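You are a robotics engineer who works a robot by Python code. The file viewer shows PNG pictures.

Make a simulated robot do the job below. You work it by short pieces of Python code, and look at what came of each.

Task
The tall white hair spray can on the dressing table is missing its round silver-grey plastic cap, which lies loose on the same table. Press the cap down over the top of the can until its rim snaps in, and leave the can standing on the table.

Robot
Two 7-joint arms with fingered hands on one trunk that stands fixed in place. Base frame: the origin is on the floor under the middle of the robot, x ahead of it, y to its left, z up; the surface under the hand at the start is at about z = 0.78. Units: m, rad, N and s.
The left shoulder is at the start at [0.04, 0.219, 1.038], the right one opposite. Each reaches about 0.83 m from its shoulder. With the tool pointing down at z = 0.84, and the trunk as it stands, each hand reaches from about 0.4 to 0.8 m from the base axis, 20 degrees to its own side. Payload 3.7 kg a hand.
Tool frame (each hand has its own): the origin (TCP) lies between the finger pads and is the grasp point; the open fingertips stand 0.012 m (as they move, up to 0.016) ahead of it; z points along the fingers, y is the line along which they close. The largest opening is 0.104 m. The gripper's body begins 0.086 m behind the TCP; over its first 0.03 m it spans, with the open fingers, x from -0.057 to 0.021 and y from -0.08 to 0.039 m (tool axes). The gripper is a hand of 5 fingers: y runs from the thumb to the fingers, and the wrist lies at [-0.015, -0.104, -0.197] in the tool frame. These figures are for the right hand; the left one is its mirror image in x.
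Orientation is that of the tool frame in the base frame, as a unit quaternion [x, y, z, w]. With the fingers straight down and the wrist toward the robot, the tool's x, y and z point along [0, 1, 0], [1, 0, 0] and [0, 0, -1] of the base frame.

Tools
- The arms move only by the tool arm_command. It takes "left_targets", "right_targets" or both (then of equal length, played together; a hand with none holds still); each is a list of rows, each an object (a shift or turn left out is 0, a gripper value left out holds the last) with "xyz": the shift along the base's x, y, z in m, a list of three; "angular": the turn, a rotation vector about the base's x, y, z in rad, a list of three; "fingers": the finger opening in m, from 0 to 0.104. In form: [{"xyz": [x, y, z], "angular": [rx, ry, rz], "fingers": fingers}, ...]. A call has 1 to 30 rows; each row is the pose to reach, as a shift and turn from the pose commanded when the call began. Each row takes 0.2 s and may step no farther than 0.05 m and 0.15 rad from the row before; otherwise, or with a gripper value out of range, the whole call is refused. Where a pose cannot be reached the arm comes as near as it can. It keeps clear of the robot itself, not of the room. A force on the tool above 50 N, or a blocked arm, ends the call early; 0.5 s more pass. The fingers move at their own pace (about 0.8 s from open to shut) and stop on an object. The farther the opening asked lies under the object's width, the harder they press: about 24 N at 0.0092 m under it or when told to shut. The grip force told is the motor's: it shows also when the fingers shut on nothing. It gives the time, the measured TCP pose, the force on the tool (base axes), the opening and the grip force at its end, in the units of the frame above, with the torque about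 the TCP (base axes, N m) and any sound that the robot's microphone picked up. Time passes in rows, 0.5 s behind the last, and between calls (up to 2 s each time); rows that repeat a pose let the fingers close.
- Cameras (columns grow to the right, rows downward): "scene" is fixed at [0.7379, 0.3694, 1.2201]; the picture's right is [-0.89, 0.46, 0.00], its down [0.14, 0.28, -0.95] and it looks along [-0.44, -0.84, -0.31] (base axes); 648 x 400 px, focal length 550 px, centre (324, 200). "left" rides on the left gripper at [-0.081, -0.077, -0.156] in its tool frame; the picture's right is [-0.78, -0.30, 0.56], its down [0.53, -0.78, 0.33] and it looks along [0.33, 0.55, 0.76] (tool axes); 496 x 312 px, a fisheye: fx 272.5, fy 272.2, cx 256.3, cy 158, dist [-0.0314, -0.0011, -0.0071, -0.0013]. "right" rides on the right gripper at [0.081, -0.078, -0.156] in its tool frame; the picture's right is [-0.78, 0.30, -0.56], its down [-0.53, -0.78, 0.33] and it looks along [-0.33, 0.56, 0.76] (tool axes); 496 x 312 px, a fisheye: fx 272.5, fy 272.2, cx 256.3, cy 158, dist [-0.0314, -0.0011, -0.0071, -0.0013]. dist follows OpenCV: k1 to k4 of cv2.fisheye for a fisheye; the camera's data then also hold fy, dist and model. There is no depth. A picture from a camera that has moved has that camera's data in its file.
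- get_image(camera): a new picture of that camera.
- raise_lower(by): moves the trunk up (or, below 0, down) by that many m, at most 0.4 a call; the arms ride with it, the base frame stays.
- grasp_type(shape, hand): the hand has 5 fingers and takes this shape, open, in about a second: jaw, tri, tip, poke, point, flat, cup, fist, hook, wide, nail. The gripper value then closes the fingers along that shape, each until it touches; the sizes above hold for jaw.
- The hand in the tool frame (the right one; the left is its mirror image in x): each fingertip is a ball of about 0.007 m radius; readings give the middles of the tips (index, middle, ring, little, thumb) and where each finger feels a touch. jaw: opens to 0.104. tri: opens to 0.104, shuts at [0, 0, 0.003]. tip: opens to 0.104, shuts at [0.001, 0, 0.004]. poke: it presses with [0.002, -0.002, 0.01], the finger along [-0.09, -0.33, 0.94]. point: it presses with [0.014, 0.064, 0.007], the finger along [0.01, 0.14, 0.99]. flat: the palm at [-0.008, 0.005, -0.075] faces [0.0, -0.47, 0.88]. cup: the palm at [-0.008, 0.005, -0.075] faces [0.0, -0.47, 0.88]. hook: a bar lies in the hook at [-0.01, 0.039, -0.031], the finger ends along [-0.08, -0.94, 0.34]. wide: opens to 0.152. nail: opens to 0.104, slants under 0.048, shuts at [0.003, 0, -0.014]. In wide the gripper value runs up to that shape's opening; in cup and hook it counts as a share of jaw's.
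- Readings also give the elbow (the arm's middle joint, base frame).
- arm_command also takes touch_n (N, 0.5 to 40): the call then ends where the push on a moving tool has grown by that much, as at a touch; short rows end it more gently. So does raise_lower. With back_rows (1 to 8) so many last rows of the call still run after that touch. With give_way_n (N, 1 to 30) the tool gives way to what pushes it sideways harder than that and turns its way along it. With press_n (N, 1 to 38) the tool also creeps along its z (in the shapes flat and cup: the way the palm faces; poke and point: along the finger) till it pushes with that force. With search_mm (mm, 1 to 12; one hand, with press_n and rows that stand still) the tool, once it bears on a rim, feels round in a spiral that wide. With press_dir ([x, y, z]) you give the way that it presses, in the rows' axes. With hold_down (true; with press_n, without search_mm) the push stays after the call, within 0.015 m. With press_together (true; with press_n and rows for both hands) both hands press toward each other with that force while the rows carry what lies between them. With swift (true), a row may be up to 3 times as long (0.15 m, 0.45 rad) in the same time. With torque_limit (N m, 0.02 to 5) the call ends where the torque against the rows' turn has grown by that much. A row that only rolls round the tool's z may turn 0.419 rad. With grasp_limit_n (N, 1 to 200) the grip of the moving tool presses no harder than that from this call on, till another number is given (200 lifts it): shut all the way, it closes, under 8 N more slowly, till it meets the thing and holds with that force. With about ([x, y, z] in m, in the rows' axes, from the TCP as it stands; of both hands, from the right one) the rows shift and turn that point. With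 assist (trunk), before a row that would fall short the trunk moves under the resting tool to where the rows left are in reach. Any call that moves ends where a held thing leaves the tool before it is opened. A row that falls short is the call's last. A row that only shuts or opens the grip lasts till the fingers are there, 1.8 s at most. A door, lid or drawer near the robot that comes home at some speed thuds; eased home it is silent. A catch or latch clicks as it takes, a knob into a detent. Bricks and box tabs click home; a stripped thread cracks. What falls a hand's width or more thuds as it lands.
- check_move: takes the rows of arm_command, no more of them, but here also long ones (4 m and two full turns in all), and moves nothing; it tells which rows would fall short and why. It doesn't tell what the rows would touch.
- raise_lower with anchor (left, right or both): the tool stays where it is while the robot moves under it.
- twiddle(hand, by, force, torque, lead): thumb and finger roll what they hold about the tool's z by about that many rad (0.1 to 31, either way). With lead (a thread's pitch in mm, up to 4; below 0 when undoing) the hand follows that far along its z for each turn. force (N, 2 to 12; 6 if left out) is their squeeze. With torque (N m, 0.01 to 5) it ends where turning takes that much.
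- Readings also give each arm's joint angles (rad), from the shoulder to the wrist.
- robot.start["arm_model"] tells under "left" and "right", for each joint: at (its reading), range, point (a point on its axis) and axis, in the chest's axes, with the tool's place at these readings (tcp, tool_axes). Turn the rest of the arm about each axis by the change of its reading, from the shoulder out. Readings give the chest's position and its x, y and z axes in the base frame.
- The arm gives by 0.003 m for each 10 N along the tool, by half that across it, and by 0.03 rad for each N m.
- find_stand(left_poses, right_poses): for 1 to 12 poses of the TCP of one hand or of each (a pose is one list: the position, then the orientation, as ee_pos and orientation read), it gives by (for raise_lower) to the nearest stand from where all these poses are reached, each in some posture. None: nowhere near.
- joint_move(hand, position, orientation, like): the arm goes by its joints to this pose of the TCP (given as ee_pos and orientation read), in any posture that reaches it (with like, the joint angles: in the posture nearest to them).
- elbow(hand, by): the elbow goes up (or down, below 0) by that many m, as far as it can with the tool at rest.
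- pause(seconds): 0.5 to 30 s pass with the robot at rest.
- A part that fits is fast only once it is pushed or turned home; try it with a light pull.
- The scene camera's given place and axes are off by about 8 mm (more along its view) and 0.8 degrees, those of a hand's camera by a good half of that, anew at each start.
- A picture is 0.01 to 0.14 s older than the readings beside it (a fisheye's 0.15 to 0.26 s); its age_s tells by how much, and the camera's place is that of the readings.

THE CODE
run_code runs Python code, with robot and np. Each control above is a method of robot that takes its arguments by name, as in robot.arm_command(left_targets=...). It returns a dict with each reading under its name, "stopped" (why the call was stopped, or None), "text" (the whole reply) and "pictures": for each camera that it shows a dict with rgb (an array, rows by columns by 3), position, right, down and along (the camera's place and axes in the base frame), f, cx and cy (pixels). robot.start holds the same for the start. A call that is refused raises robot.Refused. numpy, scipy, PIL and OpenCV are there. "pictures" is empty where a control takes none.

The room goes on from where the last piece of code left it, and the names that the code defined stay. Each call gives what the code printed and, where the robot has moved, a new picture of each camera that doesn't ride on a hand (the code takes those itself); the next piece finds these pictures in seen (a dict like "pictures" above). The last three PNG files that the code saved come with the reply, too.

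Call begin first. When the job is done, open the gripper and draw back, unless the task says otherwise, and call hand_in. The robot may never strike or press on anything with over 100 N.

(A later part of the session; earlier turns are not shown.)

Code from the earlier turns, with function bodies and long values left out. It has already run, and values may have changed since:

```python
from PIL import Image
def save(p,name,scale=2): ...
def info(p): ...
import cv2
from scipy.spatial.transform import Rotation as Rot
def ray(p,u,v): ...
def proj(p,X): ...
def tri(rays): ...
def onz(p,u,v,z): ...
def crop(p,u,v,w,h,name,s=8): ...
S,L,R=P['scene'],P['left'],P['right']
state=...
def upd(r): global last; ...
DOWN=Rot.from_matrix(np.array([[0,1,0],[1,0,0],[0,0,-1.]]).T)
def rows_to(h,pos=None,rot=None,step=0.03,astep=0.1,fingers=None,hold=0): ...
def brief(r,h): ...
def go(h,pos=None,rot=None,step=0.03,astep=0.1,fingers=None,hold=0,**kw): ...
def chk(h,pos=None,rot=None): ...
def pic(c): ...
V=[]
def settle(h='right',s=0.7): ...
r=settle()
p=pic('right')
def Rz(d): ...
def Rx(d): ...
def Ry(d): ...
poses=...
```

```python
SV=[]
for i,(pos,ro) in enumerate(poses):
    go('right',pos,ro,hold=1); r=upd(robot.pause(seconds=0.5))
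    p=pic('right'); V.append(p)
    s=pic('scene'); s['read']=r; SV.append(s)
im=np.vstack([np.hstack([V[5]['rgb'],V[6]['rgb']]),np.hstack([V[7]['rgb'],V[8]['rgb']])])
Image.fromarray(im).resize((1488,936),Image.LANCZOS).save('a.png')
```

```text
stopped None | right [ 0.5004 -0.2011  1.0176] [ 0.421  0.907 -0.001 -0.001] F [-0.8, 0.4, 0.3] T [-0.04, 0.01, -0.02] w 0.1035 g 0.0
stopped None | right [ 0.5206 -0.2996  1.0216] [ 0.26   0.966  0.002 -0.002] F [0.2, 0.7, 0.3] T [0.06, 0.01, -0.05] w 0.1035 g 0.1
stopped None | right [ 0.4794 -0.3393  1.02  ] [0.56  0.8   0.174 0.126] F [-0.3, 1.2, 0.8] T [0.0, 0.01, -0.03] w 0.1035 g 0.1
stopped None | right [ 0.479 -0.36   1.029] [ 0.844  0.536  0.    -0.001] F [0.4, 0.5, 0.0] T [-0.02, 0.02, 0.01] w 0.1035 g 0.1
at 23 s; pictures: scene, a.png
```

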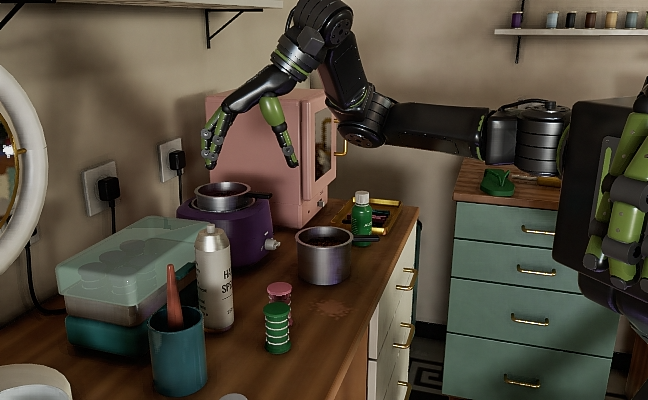

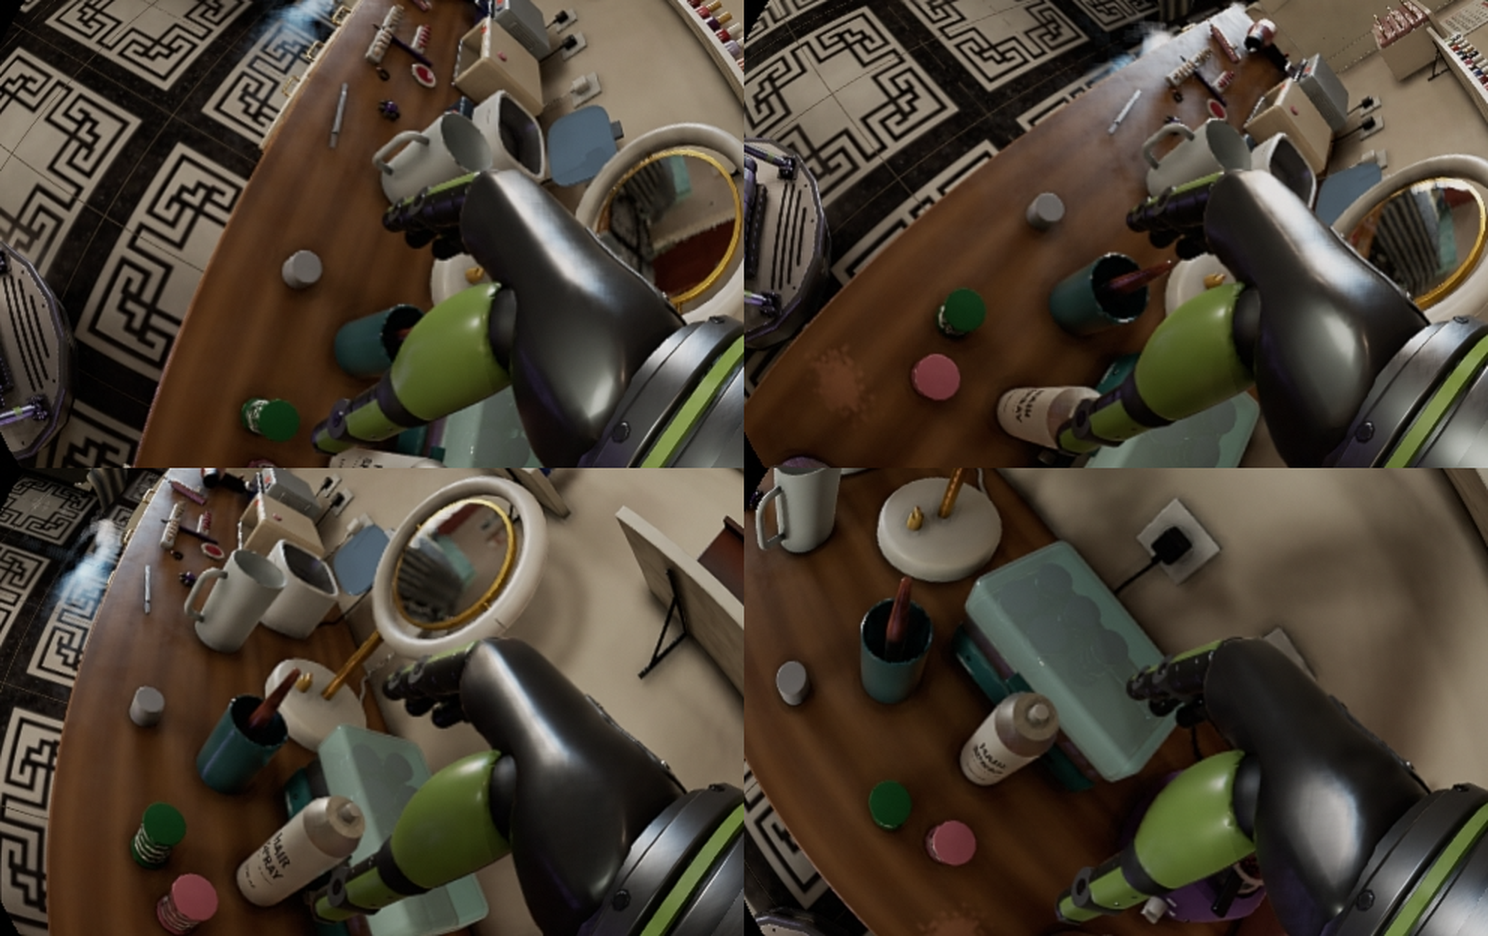

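```python
from scipy.optimize import least_squares
views=[R]+V
mask=np.full((312,496),255,np.uint8)
cv2.fillPoly(mask,[np.array([[250,135],[320,105],[360,110],[460,205],[496,205],[496,312],[200,312],[200,280],[255,235],[275,195],[300,180],[250,165]])],0)
mask2=cv2.resize(mask,None,fx=2,fy=2,interpolation=cv2.INTER_NEAREST)
sift=cv2.SIFT_create(contrastThreshold=0.02,enable_precise_upscale=True)
def feats(p):
    g=cv2.cvtColor(p['rgb'],cv2.COLOR_RGB2GRAY); g=(255*(g/255.)**0.7).astype(np.uint8)
    k,d=sift.detectAndCompute(g,mask); return np.array([q.pt for q in k]),d
F=[feats(p) for p in views]
def cdirs(p,uv):
    K=np.array([[p['f'],0,p['cx']],[0,p['fy'],p['cy']],[0,0,1.]])
    xy=cv2.fisheye.undistortPoints(np.array(uv,float).reshape(-1,1,2),K,np.array(p['dist'],float))[:,0]
    d=np.c_[xy,np.ones(len(xy))]; return d/np.linalg.norm(d,axis=1)[:,None]
def camR(p):
    M=np.stack([p['right'],p['down'],p['along']],1); return Rot.from_matrix(M).as_matrix()
M=[]
bf=cv2.BFMatcher()
for i in range(len(views)):
    for j in range(i+1,len(views)):
        mm=[a for a,b in bf.knnMatch(F[i][1],F[j][1],k=2) if a.distance<0.72*b.distance]
        if not mm: continue
        di=cdirs(views[i],F[i][0][[m.queryIdx for m in mm]]); dj=cdirs(views[j],F[j][0][[m.trainIdx for m in mm]])
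        wi=di@camR(views[i]).T; wj=dj@camR(views[j]).T; b=views[j]['position']-views[i]['position']
        n=np.cross(b,wi); n/=np.linalg.norm(n,axis=1)[:,None]
        e=np.abs((n*wj).sum(1)); ok=e<0.035
        if ok.sum()>3: M.append((i,j,di[ok],dj[ok]))
print([(i,j,len(a)) for i,j,a,b in M])
def res(x,free=True):
    Rm=Rot.from_rotvec(x[:3]).as_matrix(); t=x[3:6]
    Rs=[];Ps=[]
    for k,p in enumerate(views):
        C=camR(p); e=x[6+6*k:12+6*k] if free else np.zeros(6)
        Rs.append(Rot.from_rotvec(e[:3]).as_matrix()@C@Rm); Ps.append(p['position']+C@t+e[3:])
    out=[]
    for i,j,di,dj in M:
        wi=di@Rs[i].T; wj=dj@Rs[j].T; b=Ps[j]-Ps[i]
        ni=np.cross(b,wi); nj=np.cross(b,wj)
        out.append((ni*wj).sum(1)/np.sqrt((ni**2).sum(1)+(nj**2).sum(1))*272/0.4)
    out.append(x[:3]/0.01); out.append(x[3:6]/0.005)
    if free: out.append((x[6:].reshape(-1,6)/np.array([.002]*3+[.0007]*3)).ravel())
    return np.concatenate(out)
print('init',np.median(np.abs(res(np.zeros(6),False)))*0.4)
s0=least_squares(res,np.zeros(6),args=(False,),loss='cauchy',x_scale=0.001); print(s0.x,np.median(np.abs(s0.fun))*0.4)
s1=least_squares(res,np.r_[s0.x,np.zeros(6*len(views))],loss='cauchy',x_scale=0.001); print(s1.x[:6],np.median(np.abs(s1.fun))*0.4); print(s1.x[6:].reshape(-1,6))
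print(np.sqrt(np.diag(np.linalg.inv(s1.jac.T@s1.jac)))[:6])
```

```text
[(0, 1, 136), (0, 2, 30), (0, 3, 92), (0, 4, 145), (0, 5, 136), (0, 6, 84), (0, 7, 27), (0, 8, 65), (0, 9, 43), (1, 2, 30), (1, 3, 63), (1, 4, 51), (1, 5, 56), (1, 6, 21), (1, 7, 34), (1, 8, 34), (1, 9, 59), (2, 3, 12), (2, 4, 7), (2, 6, 4), (2, 7, 14), (2, 8, 13), (2, 9, 56), (3, 4, 123), (3, 5, 105), (3, 6, 46), (3, 7, 10), (3, 8, 47), (3, 9, 37), (4, 5, 231), (4, 6, 96), (4, 7, 9), (4, 8, 39), (4, 9, 14), (5, 6, 79), (5, 7, 8), (5, 8, 34), (5, 9, 12), (6, 7, 195), (6, 8, 97), (6, 9, 12), (7, 8, 60), (7, 9, 17), (8, 9, 14)]
init 0.44522333807127573
[-0.0002  0.0054  0.0054  0.0054 -0.003  -0.0017] 0.3194426885847762
[-0.0025  0.0059  0.0048  0.0021 -0.003   0.001 ] 0.129979525730783
[[ 0.0008  0.001  -0.0008  0.0017 -0.001   0.0003]
 [-0.0005  0.0006 -0.0023  0.0001  0.0001  0.0001]
 [ 0.0004 -0.0012  0.0013 -0.001   0.0008 -0.0009]
 [ 0.0006 -0.0006  0.0004 -0.0006  0.0008  0.0006]
 [-0.0004  0.0006 -0.0001  0.0026  0.0003 -0.0002]
 [-0.0011 -0.0005  0.0006  0.001  -0.0021 -0.0007]
 [-0.0003  0.0004  0.0009  0.     -0.0006  0.0006]
 [ 0.0005 -0.0006 -0.0022 -0.0002  0.0005 -0.0012]
 [-0.0003  0.0027 -0.0022  0.0001 -0.0003 -0.0002]
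 [ 0.0002 -0.0026  0.0011 -0.0029 -0.0002  0.0007]]
[0.0028 0.0023 0.0032 0.0016 0.0014 0.0019]
at 23 s; pictures: none, as the robot has not moved
```

```python
XM={'right':s1.x[:6].copy()}
def corr(p,cam='right',e=None):
    q=dict(p); C=camR(p); x=XM[cam]; e=np.zeros(6) if e is None else e
    Rn=Rot.from_rotvec(e[:3]).as_matrix()@C@Rot.from_rotvec(x[:3]).as_matrix()
    q['position']=p['position']+C@x[3:6]+e[3:]; q['right'],q['down'],q['along']=Rn.T
    return q
CV=[corr(p,'right',s1.x[6+6*k:12+6*k]) for k,p in enumerate(views)]
def cp(o,x,y,s): return (o[0]+x/s-0.5,o[1]+y/s-0.5)
# CV index = V index+1
captop=tri([ray(CV[5],*cp((178,143),492,378,14)),ray(CV[1],82-.5,72.5-.5),ray(CV[2],59.5-.5,115.5-.5),ray(CV[3],115.5-.5,157.5-.5),ray(CV[7],(1047-744)/1.5-.5,208/1.5-.5),ray(CV[8],148/1.5-.5,(700-468)/1.5-.5)])
print(captop)
noz=tri([ray(CV[2],*cp((140,182),755,333,10)),ray(CV[1],*cp((145,108),680,180,11)),ray(CV[9],(1041-744)/1.5-.5,(709-468)/1.5-.5),ray(CV[8],351/1.5-.5,(814-468)/1.5-.5)])
print(noz)
def circ(c,r,n=60,ax=None):
    t=np.linspace(0,2*np.pi,n); Q=np.c_[r*np.cos(t),r*np.sin(t),0*t]
    if ax is not None: Q=ax.apply(Q)
    return np.array(c)+Q
def overlay(p,curves,center,w=70,s=7,gain=1.5):
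    u,v=proj(p,center)[0]; o=np.array([int(u-w/2),int(v-w/2)])
    im=np.array(Image.fromarray(p['rgb']).crop((o[0],o[1],o[0]+w,o[1]+w)).resize((w*s,w*s),Image.BICUBIC))
    im=np.clip(im*gain,0,255).astype(np.uint8)
    for c in curves:
        uv=(proj(p,c)-o+0.5)*s
        for q in uv: cv2.circle(im,(int(round(q[0])),int(round(q[1]))),1,(0,255,255),-1)
    return im
def grid(ims,n,name):
    ims=list(ims)
    while len(ims)%n: ims.append(np.zeros_like(ims[0]))
    Image.fromarray(np.vstack([np.hstack(ims[i:i+n]) for i in range(0,len(ims),n)])).save(name)
c=captop[0]
grid([overlay(CV[k],[circ(c,0.0165,30),circ(c-[0,0,0.028],0.0165,30)],c-[0,0,.014],50,9) for k in [1,3,5,6,7,8]],3,'a.png')
n=noz[0]
grid([overlay(CV[k],[circ(n,0.006,16),circ(n-[0,0,0.010],0.0165,30),circ(n-[0,0,0.030],0.023,30),circ([n[0],n[1],c[2]-0.028],0.023,30)],n-[0,0,.06],100,6) for k in [1,2,8,9]],2,'b.png')
```

```text
(array([ 0.5936, -0.141 ,  0.8013]), [0.0018, 0.0011, 0.0007, 0.0011, 0.0023, 0.0013])
(array([ 0.5481, -0.3584,  0.9367]), [0.0016, 0.0014, 0.0013, 0.0014])
at 23 s; pictures: a.png, b.png
```

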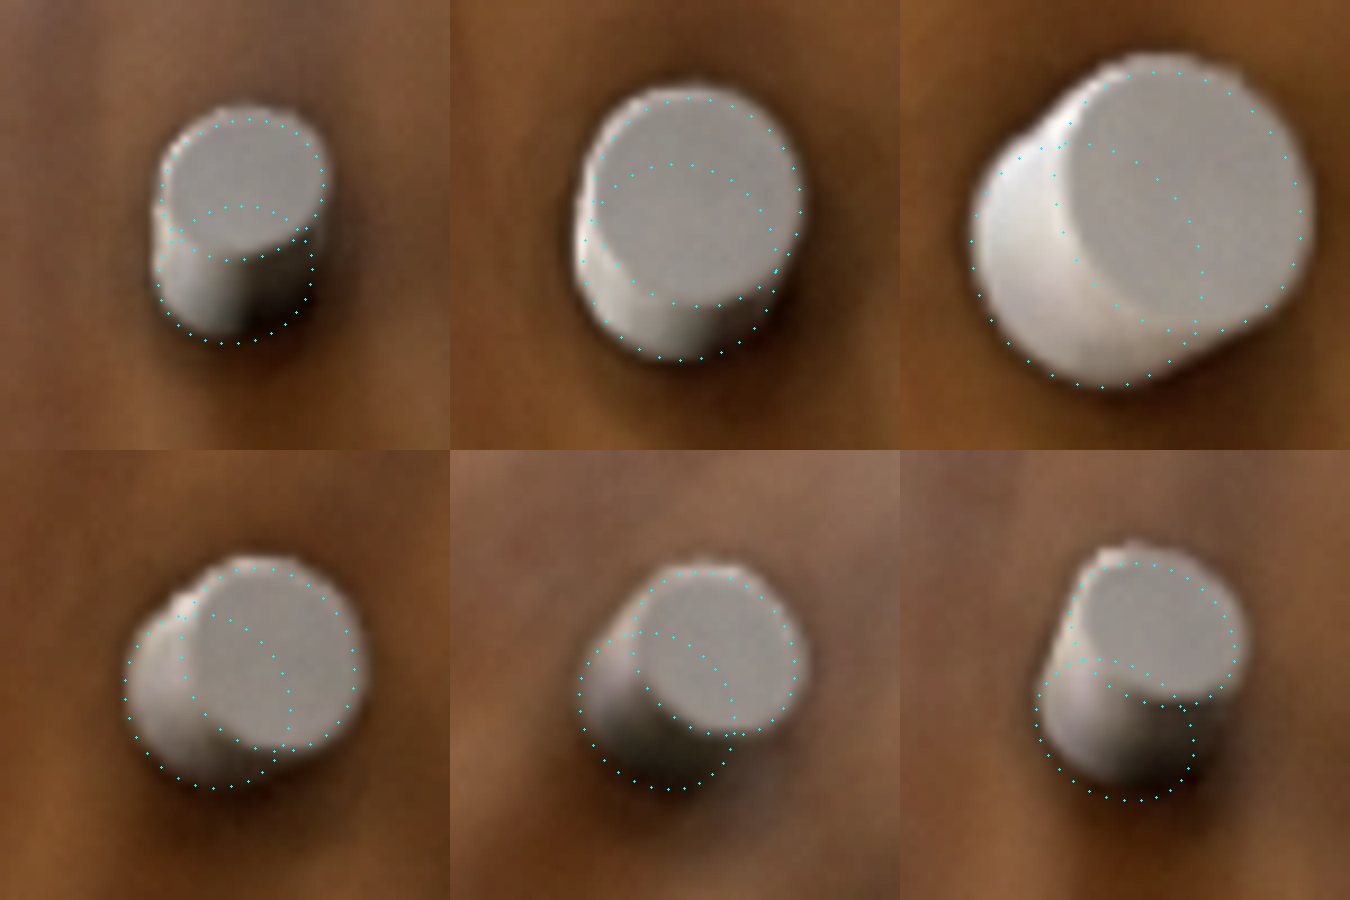

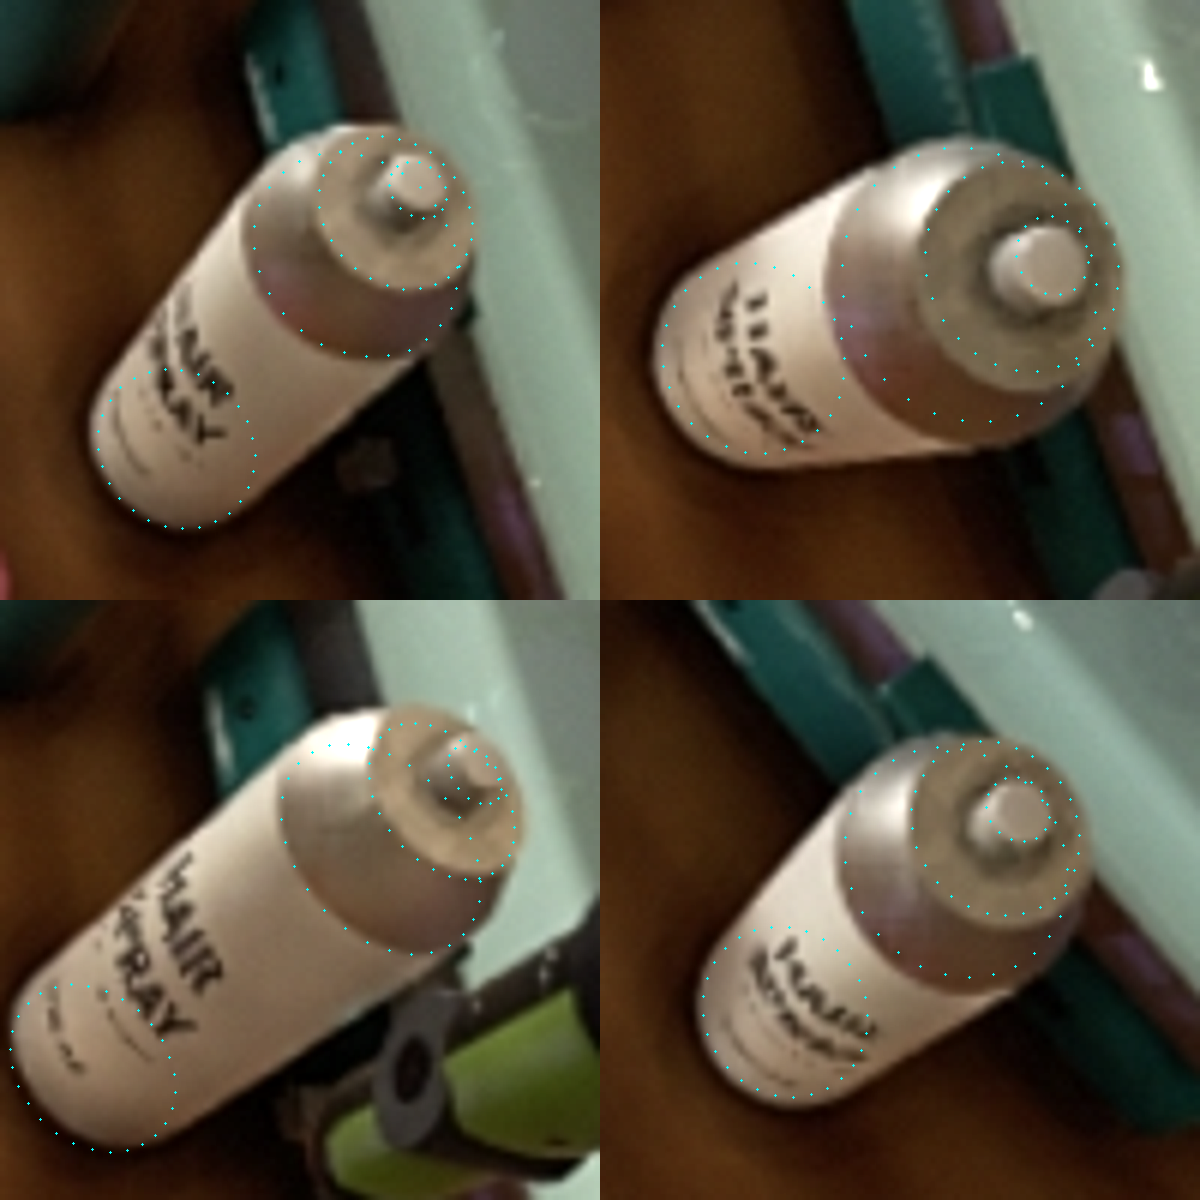

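```python
go('right',[0.52,-0.16,1.02],Rz(15)*DOWN)
r=upd(robot.grasp_type(shape='tri',hand='right')); print(r['right_fingertips'])
for w in [0.06,0.035,0.028]:
    r=upd(robot.arm_command(right_targets=[{'fingers':w}]*3)); print(w,r['right_gripper_width'],r['right_fingertips'])
    if w==0.035:
        p=pic('right'); save(p,'a.png'); s=pic('scene'); crop(s,250,170,200,160,'b.png',5)
print('cup rim', [onz(CV[2],*np.array(q)/2,0.875) for q in [(227,235),(328,245),(275,187),(280,295)]])
```

```text
stopped None | right [ 0.5187 -0.1575  1.0191] [0.607 0.795 0.002 0.   ] F [-0.6, 0.5, 0.2] T [-0.01, -0.01, 0.02] w 0.1035 g 0.0
[[0.0083, 0.0582, 0.003], [-0.009, 0.0585, 0.0038], [-0.0253, -0.0078, -0.0527], [-0.0359, -0.0089, -0.0571], [0.0002, -0.0588, 0.0012]]
0.06 0.0589 [[0.0087, 0.0378, 0.0035], [-0.0075, 0.037, 0.0023], [-0.0251, -0.008, -0.0549], [-0.0351, -0.0083, -0.0616], [0.0006, -0.0377, 0.003]]
0.035 0.0348 [[0.008, 0.0239, 0.0038], [-0.009, 0.0252, 0.0034], [-0.0251, -0.008, -0.0549], [-0.0372, -0.0084, -0.0623], [0.0004, -0.0251, 0.0029]]
0.028 0.0257 [[0.0094, 0.02, 0.004], [-0.0091, 0.021, 0.0036], [-0.0251, -0.0071, -0.057], [-0.0364, -0.0082, -0.0618], [-0.0001, -0.021, 0.003]]
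cup rim [array([ 0.6032, -0.2253,  0.875 ]), array([ 0.6352, -0.278 ,  0.875 ]), array([ 0.6476, -0.2303,  0.875 ]), array([ 0.5913, -0.2705,  0.875 ])]
at 30 s; pictures: scene, a.png, b.png
```

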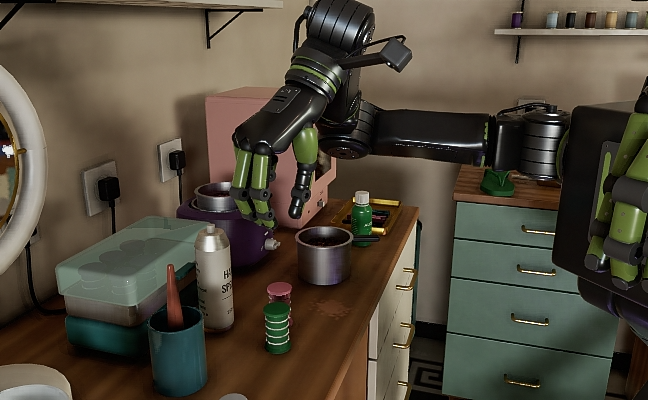

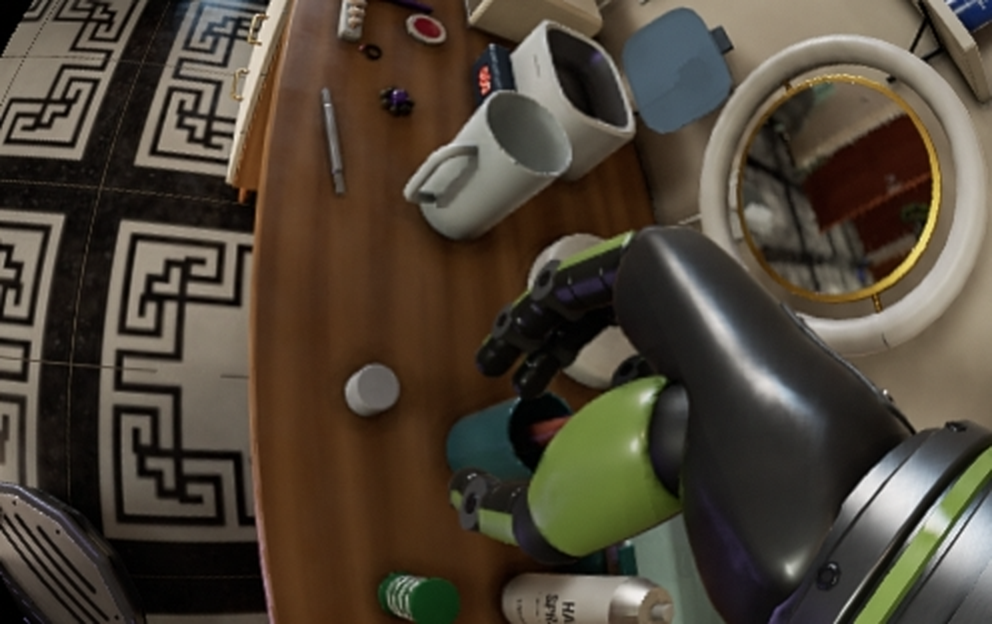

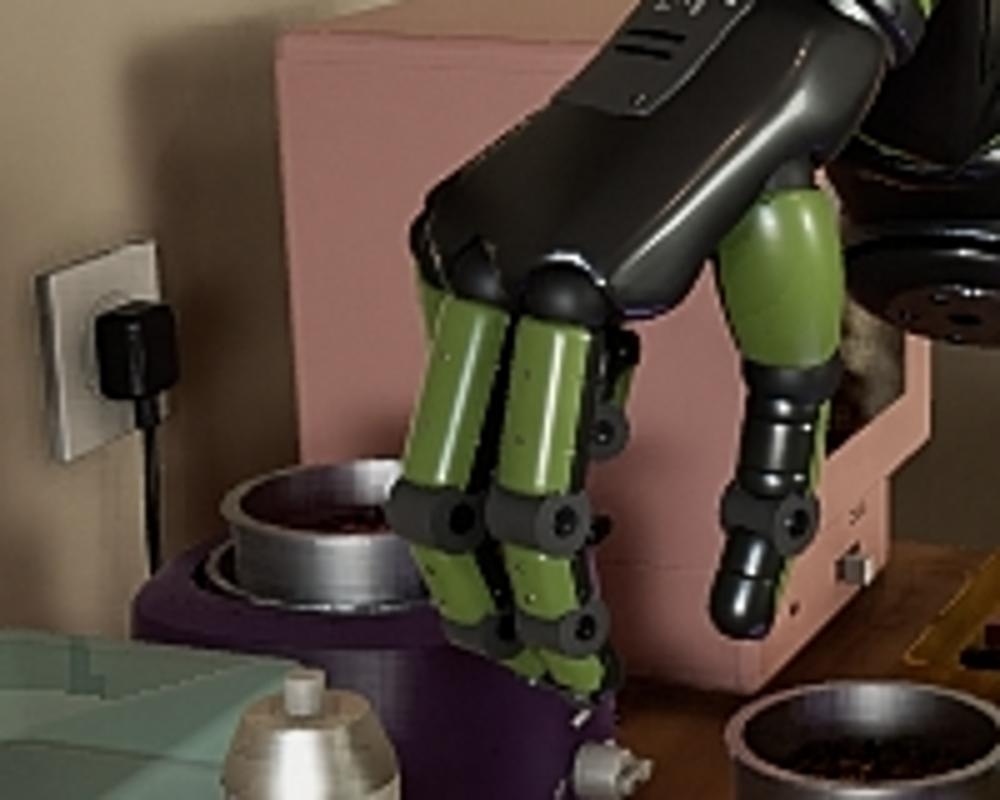

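```python
RG=Rz(15)*DOWN
go('right',[0.585,-0.135,0.98],RG,fingers=0.068)
go('right',[0.594,-0.1405,0.845],RG,step=0.02,hold=2)
r=settle()
p=pic('right'); q=corr(p); V.append(p)
c=np.array([0.594,-0.1405,0.803])
tp=state['right'][0]+state['right'][1].apply(np.array(r['right_fingertips']))
print(tp)
Image.fromarray(overlay(q,[circ(c,0.0175,40),circ(c-[0,0,0.027],0.0175,40),tp],c+[0,0,0.03],160,6)).save('a.png')
save(p,'b.png')
```

```text
stopped None | right [ 0.582  -0.1344  0.9815] [0.609 0.793 0.    0.001] F [-0.5, -0.3, 0.0] T [-0.01, -0.03, 0.0] w 0.0677 g 0.1
stopped None | right [ 0.5984 -0.1424  0.8476] [ 0.609  0.793 -0.001  0.001] F [-0.2, 0.1, 0.1] T [0.0, 0.0, 0.02] w 0.0677 g 0.0
stopped None | right [ 0.5995 -0.1422  0.8458] [ 0.609  0.793 -0.001  0.001] F [-0.3, 0.0, 0.2] T [-0.01, 0.02, -0.04] w 0.0677 g 0.1
   chest [0.0022, -0.0, 1.0379]
[[ 0.6371 -0.1238  0.8417]
 [ 0.6409 -0.1405  0.8417]
 [ 0.5991 -0.1681  0.9029]
 [ 0.6009 -0.1793  0.9077]
 [ 0.5595 -0.1524  0.8431]]
at 34 s; pictures: scene, a.png, b.png
```

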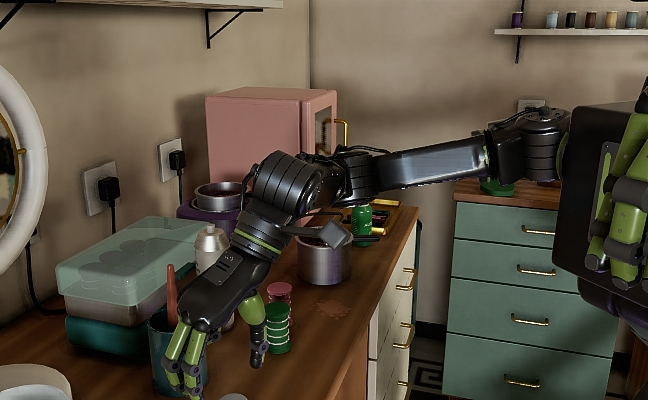

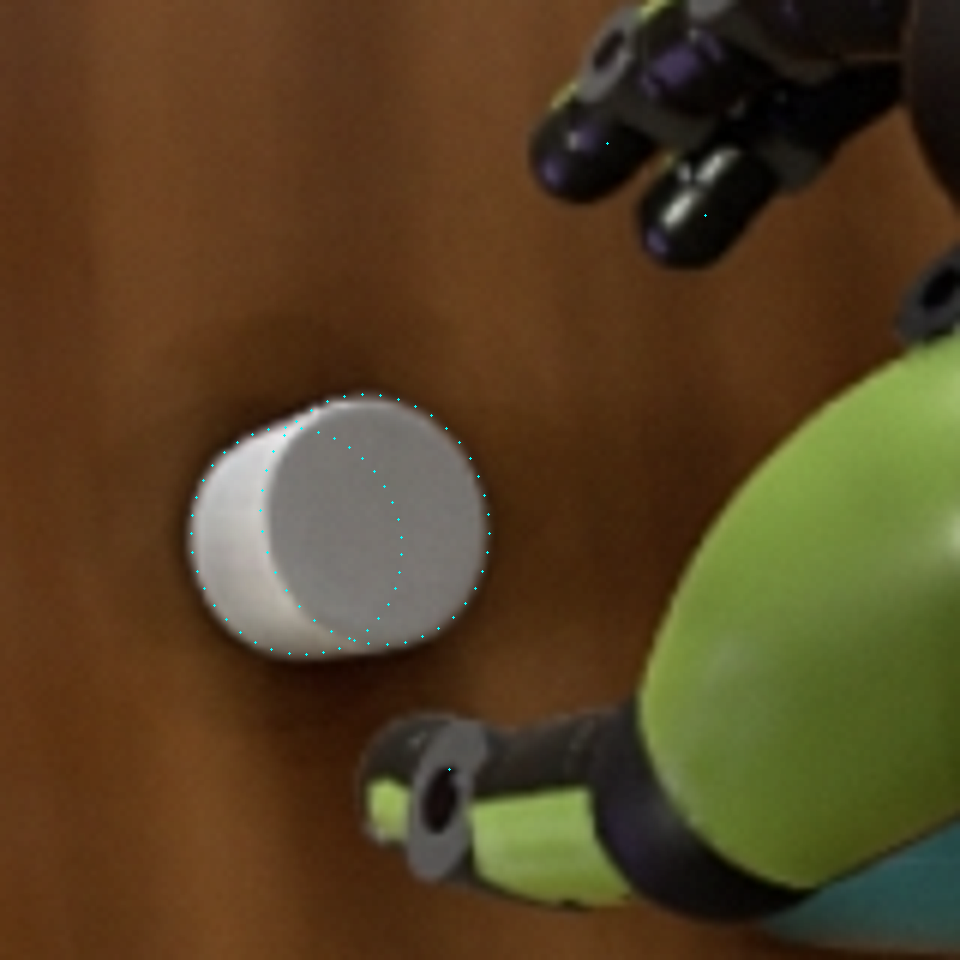

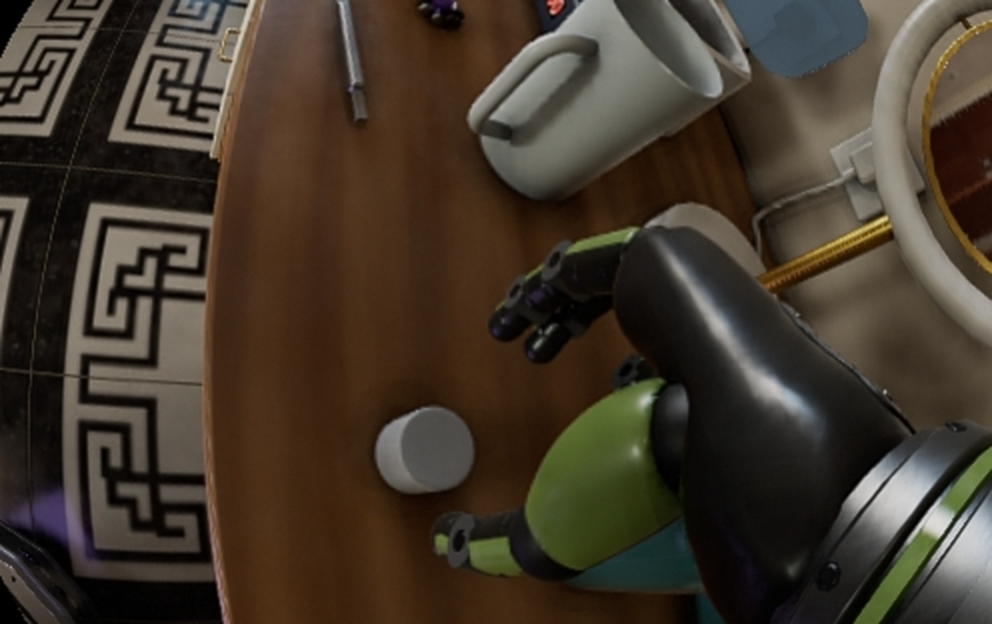

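```python
allv=[v for v in V if 'tcp' in v]
offs=np.array([v['tcp'][1].inv().apply(v['position']-v['tcp'][0]) for v in allv]); print(offs); OFF=np.median(offs,0); print(OFF)
RC=Rot.concatenate([v['tcp'][1].inv()*Rot.from_matrix(camR(v)) for v in allv]).mean(); print(RC.as_matrix())
OFF=np.array([0.081,-0.078,-0.156])
def tcp_from_cam(p):
    Rt=Rot.from_matrix(camR(p))*RC.inv(); return p['position']-Rt.apply(OFF),Rt
print(tcp_from_cam(p)[0],p['tcp'][0])
t,Rt=tcp_from_cam(p)
tp=t+Rt.apply(np.array(r['right_fingertips']))
print(proj(q,tp)); print(proj(p,tp))
o=(proj(q,c+[0,0,0.03])[0]-80).astype(int)
print([cp(o,x,y,6) for x,y in [(581,153),(688,218),(420,778)]])
print(r['text'])
```

```text
[[ 0.0808 -0.0777 -0.1543]
 [ 0.079  -0.0784 -0.1547]
 [ 0.0812 -0.0774 -0.1546]
 [ 0.0798 -0.0768 -0.1548]
 [ 0.0832 -0.0765 -0.1559]
 [ 0.0814 -0.0766 -0.1551]
 [ 0.081  -0.0773 -0.1552]
 [ 0.0809 -0.0773 -0.1557]
 [ 0.0819 -0.075  -0.1542]
 [ 0.0817 -0.078  -0.1554]]
[ 0.0811 -0.0773 -0.155 ]
[[-0.7761 -0.5342 -0.3351]
 [ 0.2957 -0.7777  0.5548]
 [-0.5569  0.3315  0.7615]]
[ 0.5992 -0.1416  0.8451] [ 0.5995 -0.1422  0.8458]
[[255.3653 160.4364]
 [271.7872 172.3951]
 [334.6837 221.511 ]
 [352.0783 229.1814]
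 [229.0204 264.6291]]
[[259.6771 157.2405]
 [275.8941 169.3299]
 [339.1518 217.041 ]
 [356.3328 224.8507]
 [233.2604 260.5699]]
[(np.float64(252.33333333333331), np.float64(162.0)), (np.float64(270.1666666666667), np.float64(172.83333333333334)), (np.float64(225.5), np.float64(266.16666666666663))]
t: 33.8
left_ee_pos: [0.4185, 0.2023, 1.0988]
left_orientation: [0.706, 0.708, 0.0, 0.0]
left_contact_force: [-0.6, -0.2, 0.1]
left_mean force: [-0.47, 0.07, -0.11]
left_ft_torque: [-0.01, 0.01, -0.04]
left_gripper_width: 0.1034
left_gripper_force: 0.1
left_shape: jaw
left_fingertips: [[-0.0068, 0.0579, 0.0029], [0.0112, 0.059, 0.0035], [0.028, 0.0598, -0.0007], [0.0433, 0.0569, -0.0188], [0.0, -0.0588, 0.0026]]
left_joint angles: [2.1, 0.894, -1.278, 1.951, 1.576, -1.785, 1.049]
left_elbow: [0.2214, 0.4537, 1.1514]
right_ee_pos: [0.5995, -0.1422, 0.8458]
right_orientation: [0.609, 0.793, -0.001, 0.001]
right_contact_force: [-0.3, 0.0, 0.2]
right_mean force: [0.04, -0.3, 0.08]
right_ft_torque: [-0.01, 0.02, -0.04]
right_gripper_width: 0.0677
right_gripper_force: 0.1
right_shape: tri
right_fingertips: [[0.0081, 0.0411, 0.0041], [-0.009, 0.0404, 0.0041], [-0.0251, -0.0071, -0.057], [-0.0364, -0.0082, -0.0618], [0.0005, -0.0413, 0.0027]]
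right_joint angles: [1.297, 0.614, -1.14, 1.562, 0.97, -1.299, 0.609]
right_elbow: [0.3011, -0.3888, 0.9726]
trunk travel left (down, up): [-0.276, 0.196]
chest position: [0.0022, -0.0, 1.0379]
chest axes: [[1.0, 0.0, -0.0018], [0.0, 1.0, -0.0003], [0.0018, 0.0003, 1.0]]
at 34 s; pictures: none, as the robot has not moved
```

```python
def rel(h,d,n=1,a=None,fingers=None,hold=0,**kw):
    d=np.array(d,float); a=np.zeros(3) if a is None else np.array(a,float)
    rows=[]
    for i in list(range(1,n+1))+[n]*hold:
        w={'xyz':(d*i/n).tolist(),'angular':(a*i/n).tolist()}
        if fingers is not None: w['fingers']=fingers
        rows.append(w)
    r=upd(robot.arm_command(**{h+'_targets':rows},**kw)); brief(r,h); return r
rel('right',[-0.0053,0.0013,-0.015],2)
r=rel('right',[0,0,-0.032],6,fingers=0.056,touch_n=4)
r=settle()
p=pic('right'); q=corr(p)
t,Rt=tcp_from_cam(p); print(t)
tp=t+Rt.apply(np.array(r['right_fingertips']))
Image.fromarray(overlay(q,[circ(c,0.0175,40),circ(c-[0,0,0.027],0.0175,40),tp],c,160,6)).save('a.png')
```

```text
stopped None | right [ 0.5928 -0.1428  0.8284] [0.609 0.793 0.    0.001] F [0.0, -0.9, 0.4] T [0.02, 0.03, -0.03] w 0.0677 g 0.0
stopped None | right [ 0.5922 -0.1411  0.7978] [ 0.609  0.793 -0.001  0.001] F [-0.6, 0.1, 0.4] T [-0.01, 0.02, 0.02] w 0.0562 g 0.0
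stopped None | right [ 0.5921 -0.141   0.7977] [ 0.609  0.793 -0.001  0.001] F [0.2, 0.0, 0.0] T [-0.01, 0.0, 0.02] w 0.0562 g 0.0
   chest [0.0022, -0.0, 1.0379]
[ 0.5925 -0.1408  0.7969]
at 37 s; pictures: scene, a.png
```

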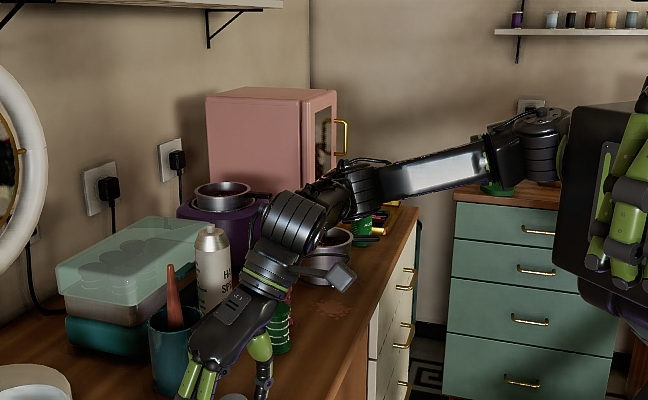

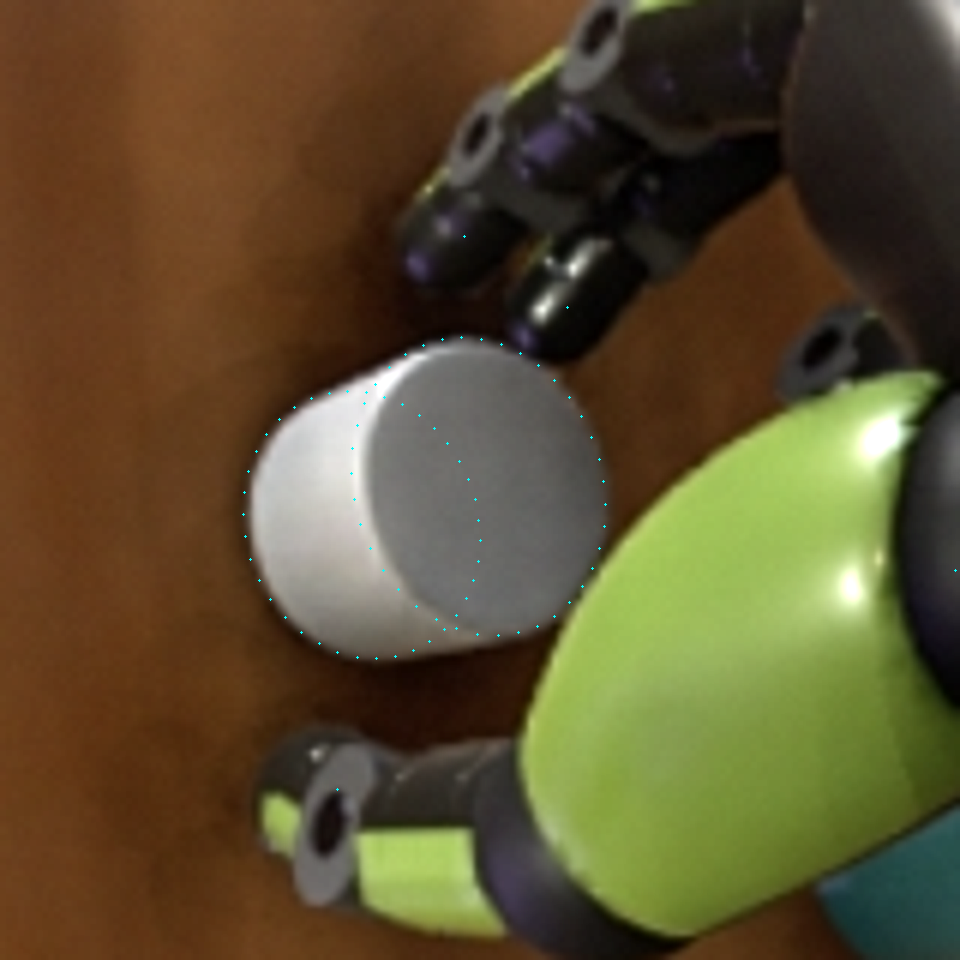

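```python
rel('right',[0.001,0.0003,0],1)
r=upd(robot.arm_command(right_targets=[{'fingers':0.0}]*3,grasp_limit_n=6)); print(r['text'])
p=pic('right'); q=corr(p)
t,Rt=tcp_from_cam(p); print(t)
tp=t+Rt.apply(np.array(r['right_fingertips']))
Image.fromarray(overlay(q,[circ(c,0.0175,40),circ(c-[0,0,0.027],0.0175,40),tp],c,160,6)).save('a.png')
```

```text
stopped None | right [ 0.5939 -0.1408  0.7972] [ 0.609  0.793 -0.001  0.001] F [0.0, 0.0, 0.2] T [-0.03, 0.0, 0.0] w 0.0562 g 0.0
t: 39.4
left_ee_pos: [0.4186, 0.2023, 1.0988]
left_orientation: [0.706, 0.708, 0.0, 0.0]
left_contact_force: [0.8, 0.3, 0.0]
left_mean force: [0.05, 0.12, -0.03]
left_ft_torque: [-0.04, -0.03, -0.02]
left_gripper_width: 0.1034
left_gripper_force: 0.0
left_shape: jaw
left_fingertips: [[-0.0068, 0.0579, 0.0029], [0.0112, 0.059, 0.0035], [0.028, 0.0598, -0.0007], [0.0433, 0.0569, -0.0188], [0.0, -0.0588, 0.0026]]
left_joint angles: [2.1, 0.894, -1.278, 1.951, 1.576, -1.785, 1.049]
left_elbow: [0.2214, 0.4537, 1.1514]
right_ee_pos: [0.5938, -0.1408, 0.7972]
right_orientation: [0.609, 0.793, -0.001, 0.001]
right_contact_force: [0.3, 0.5, -0.2]
right_mean force: [-0.06, 0.17, 0.06]
right_ft_torque: [0.01, -0.04, -0.03]
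right_gripper_width: 0.0294
right_gripper_force: 6.0
right_shape: tri
right_fingertips: [[0.0092, 0.0189, 0.0043], [-0.0084, 0.0202, 0.0036], [-0.0255, -0.0069, -0.0612], [-0.0367, -0.0073, -0.0661], [-0.0005, -0.0251, 0.0033]]
right_touch: [[0.0058, 0.013, 0.0039], [-0.0074, 0.015, 0.0031], -, -, [0.0015, -0.0177, 0.0025]]
right_joint angles: [1.204, 0.625, -1.164, 1.58, 0.894, -1.222, 0.641]
right_elbow: [0.2944, -0.3911, 0.9541]
right joints allow a turn about the tool's z of: [2.094, -1.571]
trunk travel left (down, up): [-0.276, 0.196]
chest position: [0.0022, -0.0, 1.0379]
chest axes: [[1.0, 0.0, -0.0018], [0.0, 1.0, -0.0003], [0.0018, 0.0003, 1.0]]
[ 0.5934 -0.1404  0.7969]
at 39 s; pictures: scene, a.png
```

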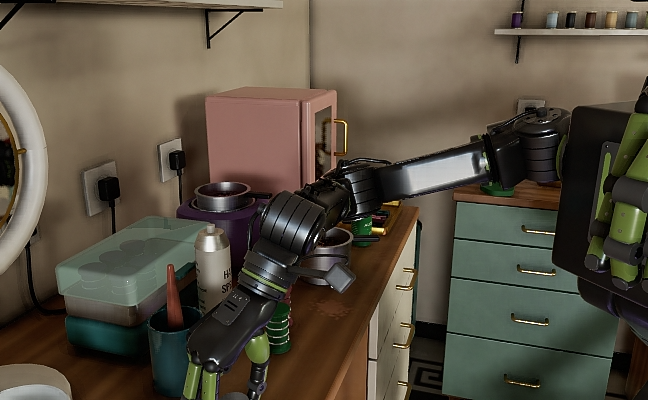

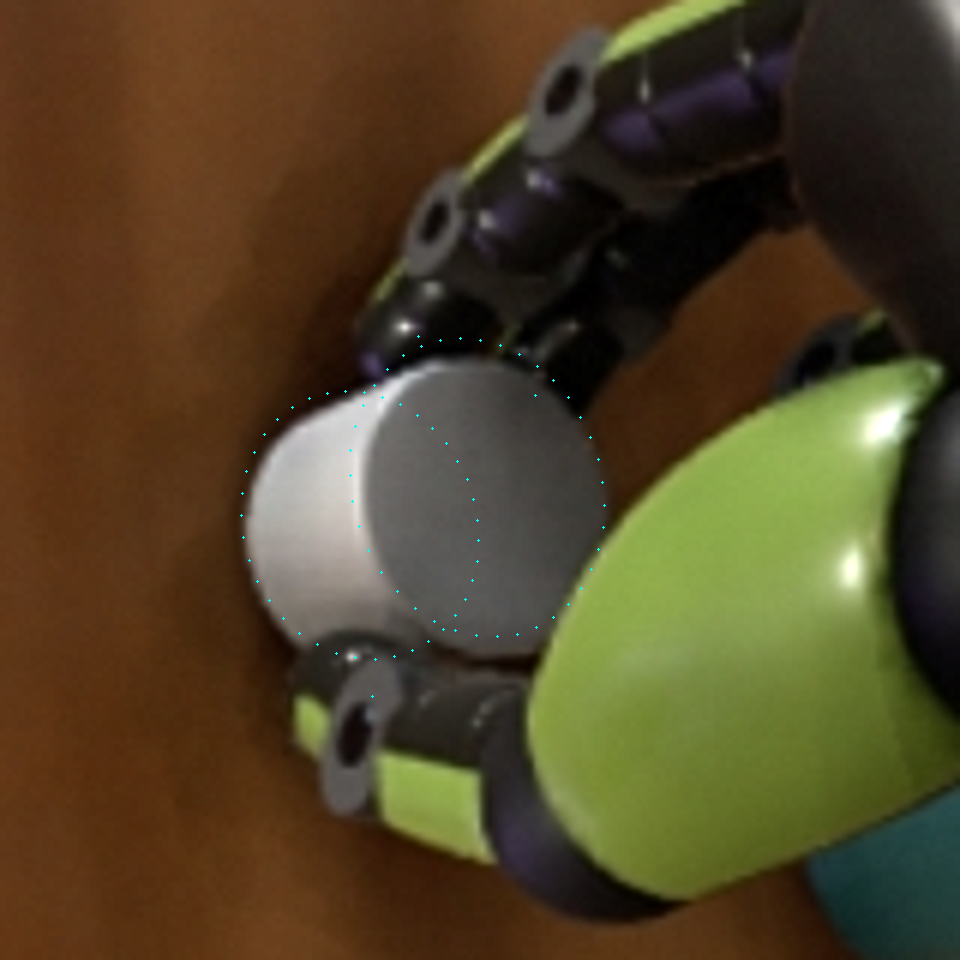

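```python
G0=p
r=upd(robot.arm_command(right_targets=[{'fingers':0.0}]*3,grasp_limit_n=16)); brief(r,'right'); print(r['right_fingertips'],r['right_touch'])
G1=pic('right')
r=rel('right',[0,0,0.04],5); 
r=rel('right',[-0.03,0.0,0.10],6); print(r['right_fingertips'],r['right_touch'])
settle()
G2=pic('right')
def cropa(p,u,v,w,h,s,gain=1.4):
    return np.clip(np.array(Image.fromarray(p['rgb']).crop((int(u-w/2),int(v-h/2),int(u+w/2),int(v+h/2))).resize((w*s,h*s),Image.BICUBIC))*gain,0,255).astype(np.uint8)
grid([cropa(g,240,215,90,90,6) for g in [G0,G1,G2]],3,'a.png')
```

```text
stopped None | right [ 0.5938 -0.1408  0.7973] [ 0.609  0.793 -0.001  0.001] F [0.4, 0.7, 0.2] T [-0.02, 0.01, 0.02] w 0.0277 g 16.4
[[0.0092, 0.0189, 0.0043], [-0.0092, 0.0196, 0.0046], [-0.0246, -0.0058, -0.0653], [-0.0374, -0.0048, -0.07], [0.0001, -0.0225, 0.0029]] [[0.0063, 0.0153, 0.0038], [-0.0068, 0.0157, 0.004], None, None, [0.0011, -0.0182, 0.0027]]
stopped None | right [ 0.5941 -0.1421  0.8395] [ 0.609  0.793 -0.001  0.001] F [-0.4, -0.4, 0.4] T [0.03, 0.0, 0.01] w 0.0267 g 15.9
stopped None | right [ 0.562  -0.1409  0.9392] [ 0.609  0.793 -0.001  0.001] F [-1.5, 0.1, -0.3] T [0.0, -0.02, -0.02] w 0.0259 g 16.1
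[[0.0092, 0.019, 0.0042], [-0.0092, 0.0196, 0.0046], [-0.025, -0.0054, -0.066], [-0.0374, -0.0048, -0.07], [0.001, -0.0225, 0.0037]] [[0.0072, 0.0148, 0.0037], [-0.007, 0.0158, 0.0039], None, None, [0.0007, -0.0186, 0.003]]
stopped None | right [ 0.5625 -0.1413  0.9389] [ 0.609  0.793 -0.001  0.001] F [0.0, -0.4, 0.0] T [-0.04, -0.02, -0.01] w 0.0259 g 15.9
   chest [0.0022, -0.0, 1.0384]
at 44 s; pictures: scene, a.png
```

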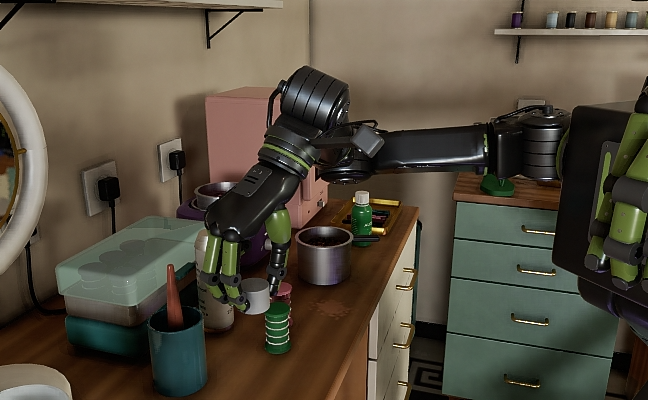

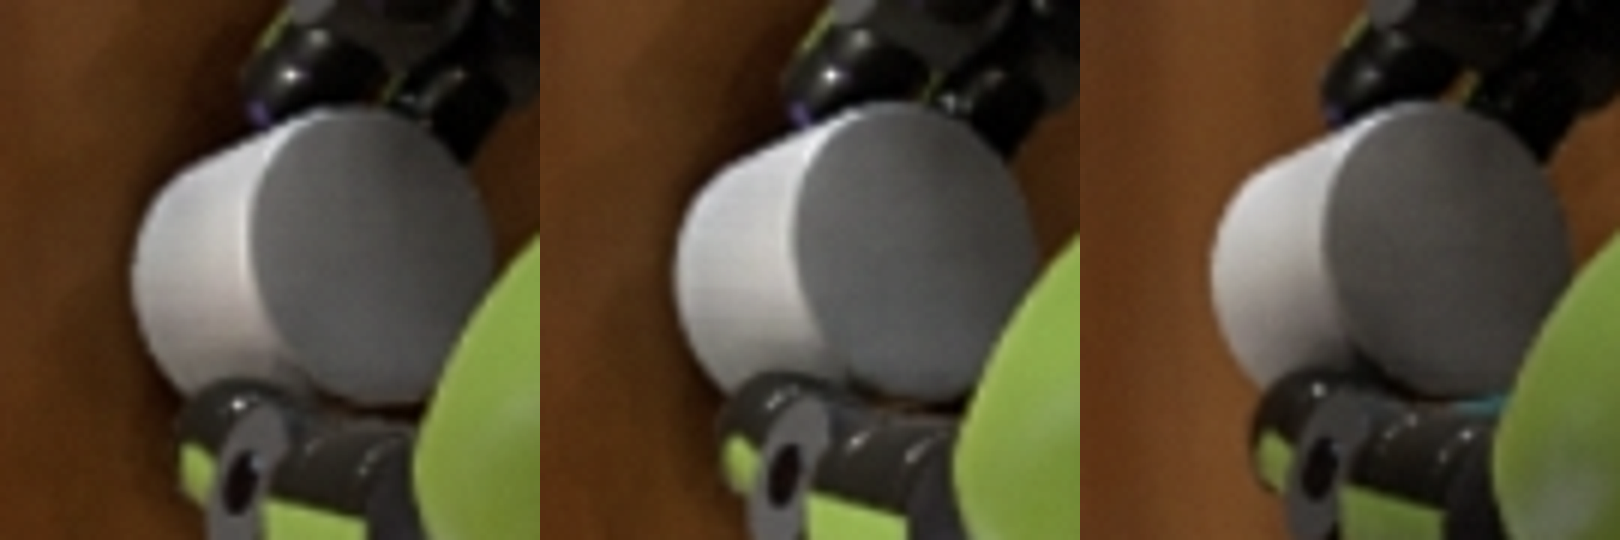

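```python
go('right',[0.55,-0.16,1.0],RG,step=0.02)
go('right',[0.549,-0.358,1.0],RG,step=0.025)
go('right',[0.549,-0.358,0.985],RG,step=0.01,hold=2)
r=settle()
H0=pic('right'); S0=pic('scene'); print(tcp_from_cam(H0)[0])
Image.fromarray(cropa(H0,225,220,160,130,7)).save('a.png')
Image.fromarray(cropa(S0,211,215,100,100,9)).save('b.png')
```

```text
stopped None | right [ 0.5508 -0.1604  1.0001] [ 0.609  0.793 -0.001  0.001] F [-0.9, -0.7, -0.5] T [0.0, -0.01, 0.01] w 0.026 g 15.7
stopped None | right [ 0.5507 -0.3568  0.9977] [ 0.609  0.793 -0.001 -0.001] F [0.2, 0.7, 0.0] T [0.0, -0.02, 0.04] w 0.026 g 16.2
stopped None | right [ 0.5466 -0.3586  0.9868] [ 0.609  0.793  0.004 -0.002] F [-0.7, 1.0, 0.1] T [0.04, 0.02, 0.01] w 0.026 g 16.1
stopped None | right [ 0.5468 -0.3587  0.9865] [ 0.609  0.793  0.003 -0.002] F [0.3, 1.9, -0.2] T [-0.01, -0.01, -0.01] w 0.026 g 16.3
   chest [0.0004, -0.0001, 1.0418]
[ 0.5478 -0.3581  0.9856]
at 49 s; pictures: scene, a.png, b.png
```

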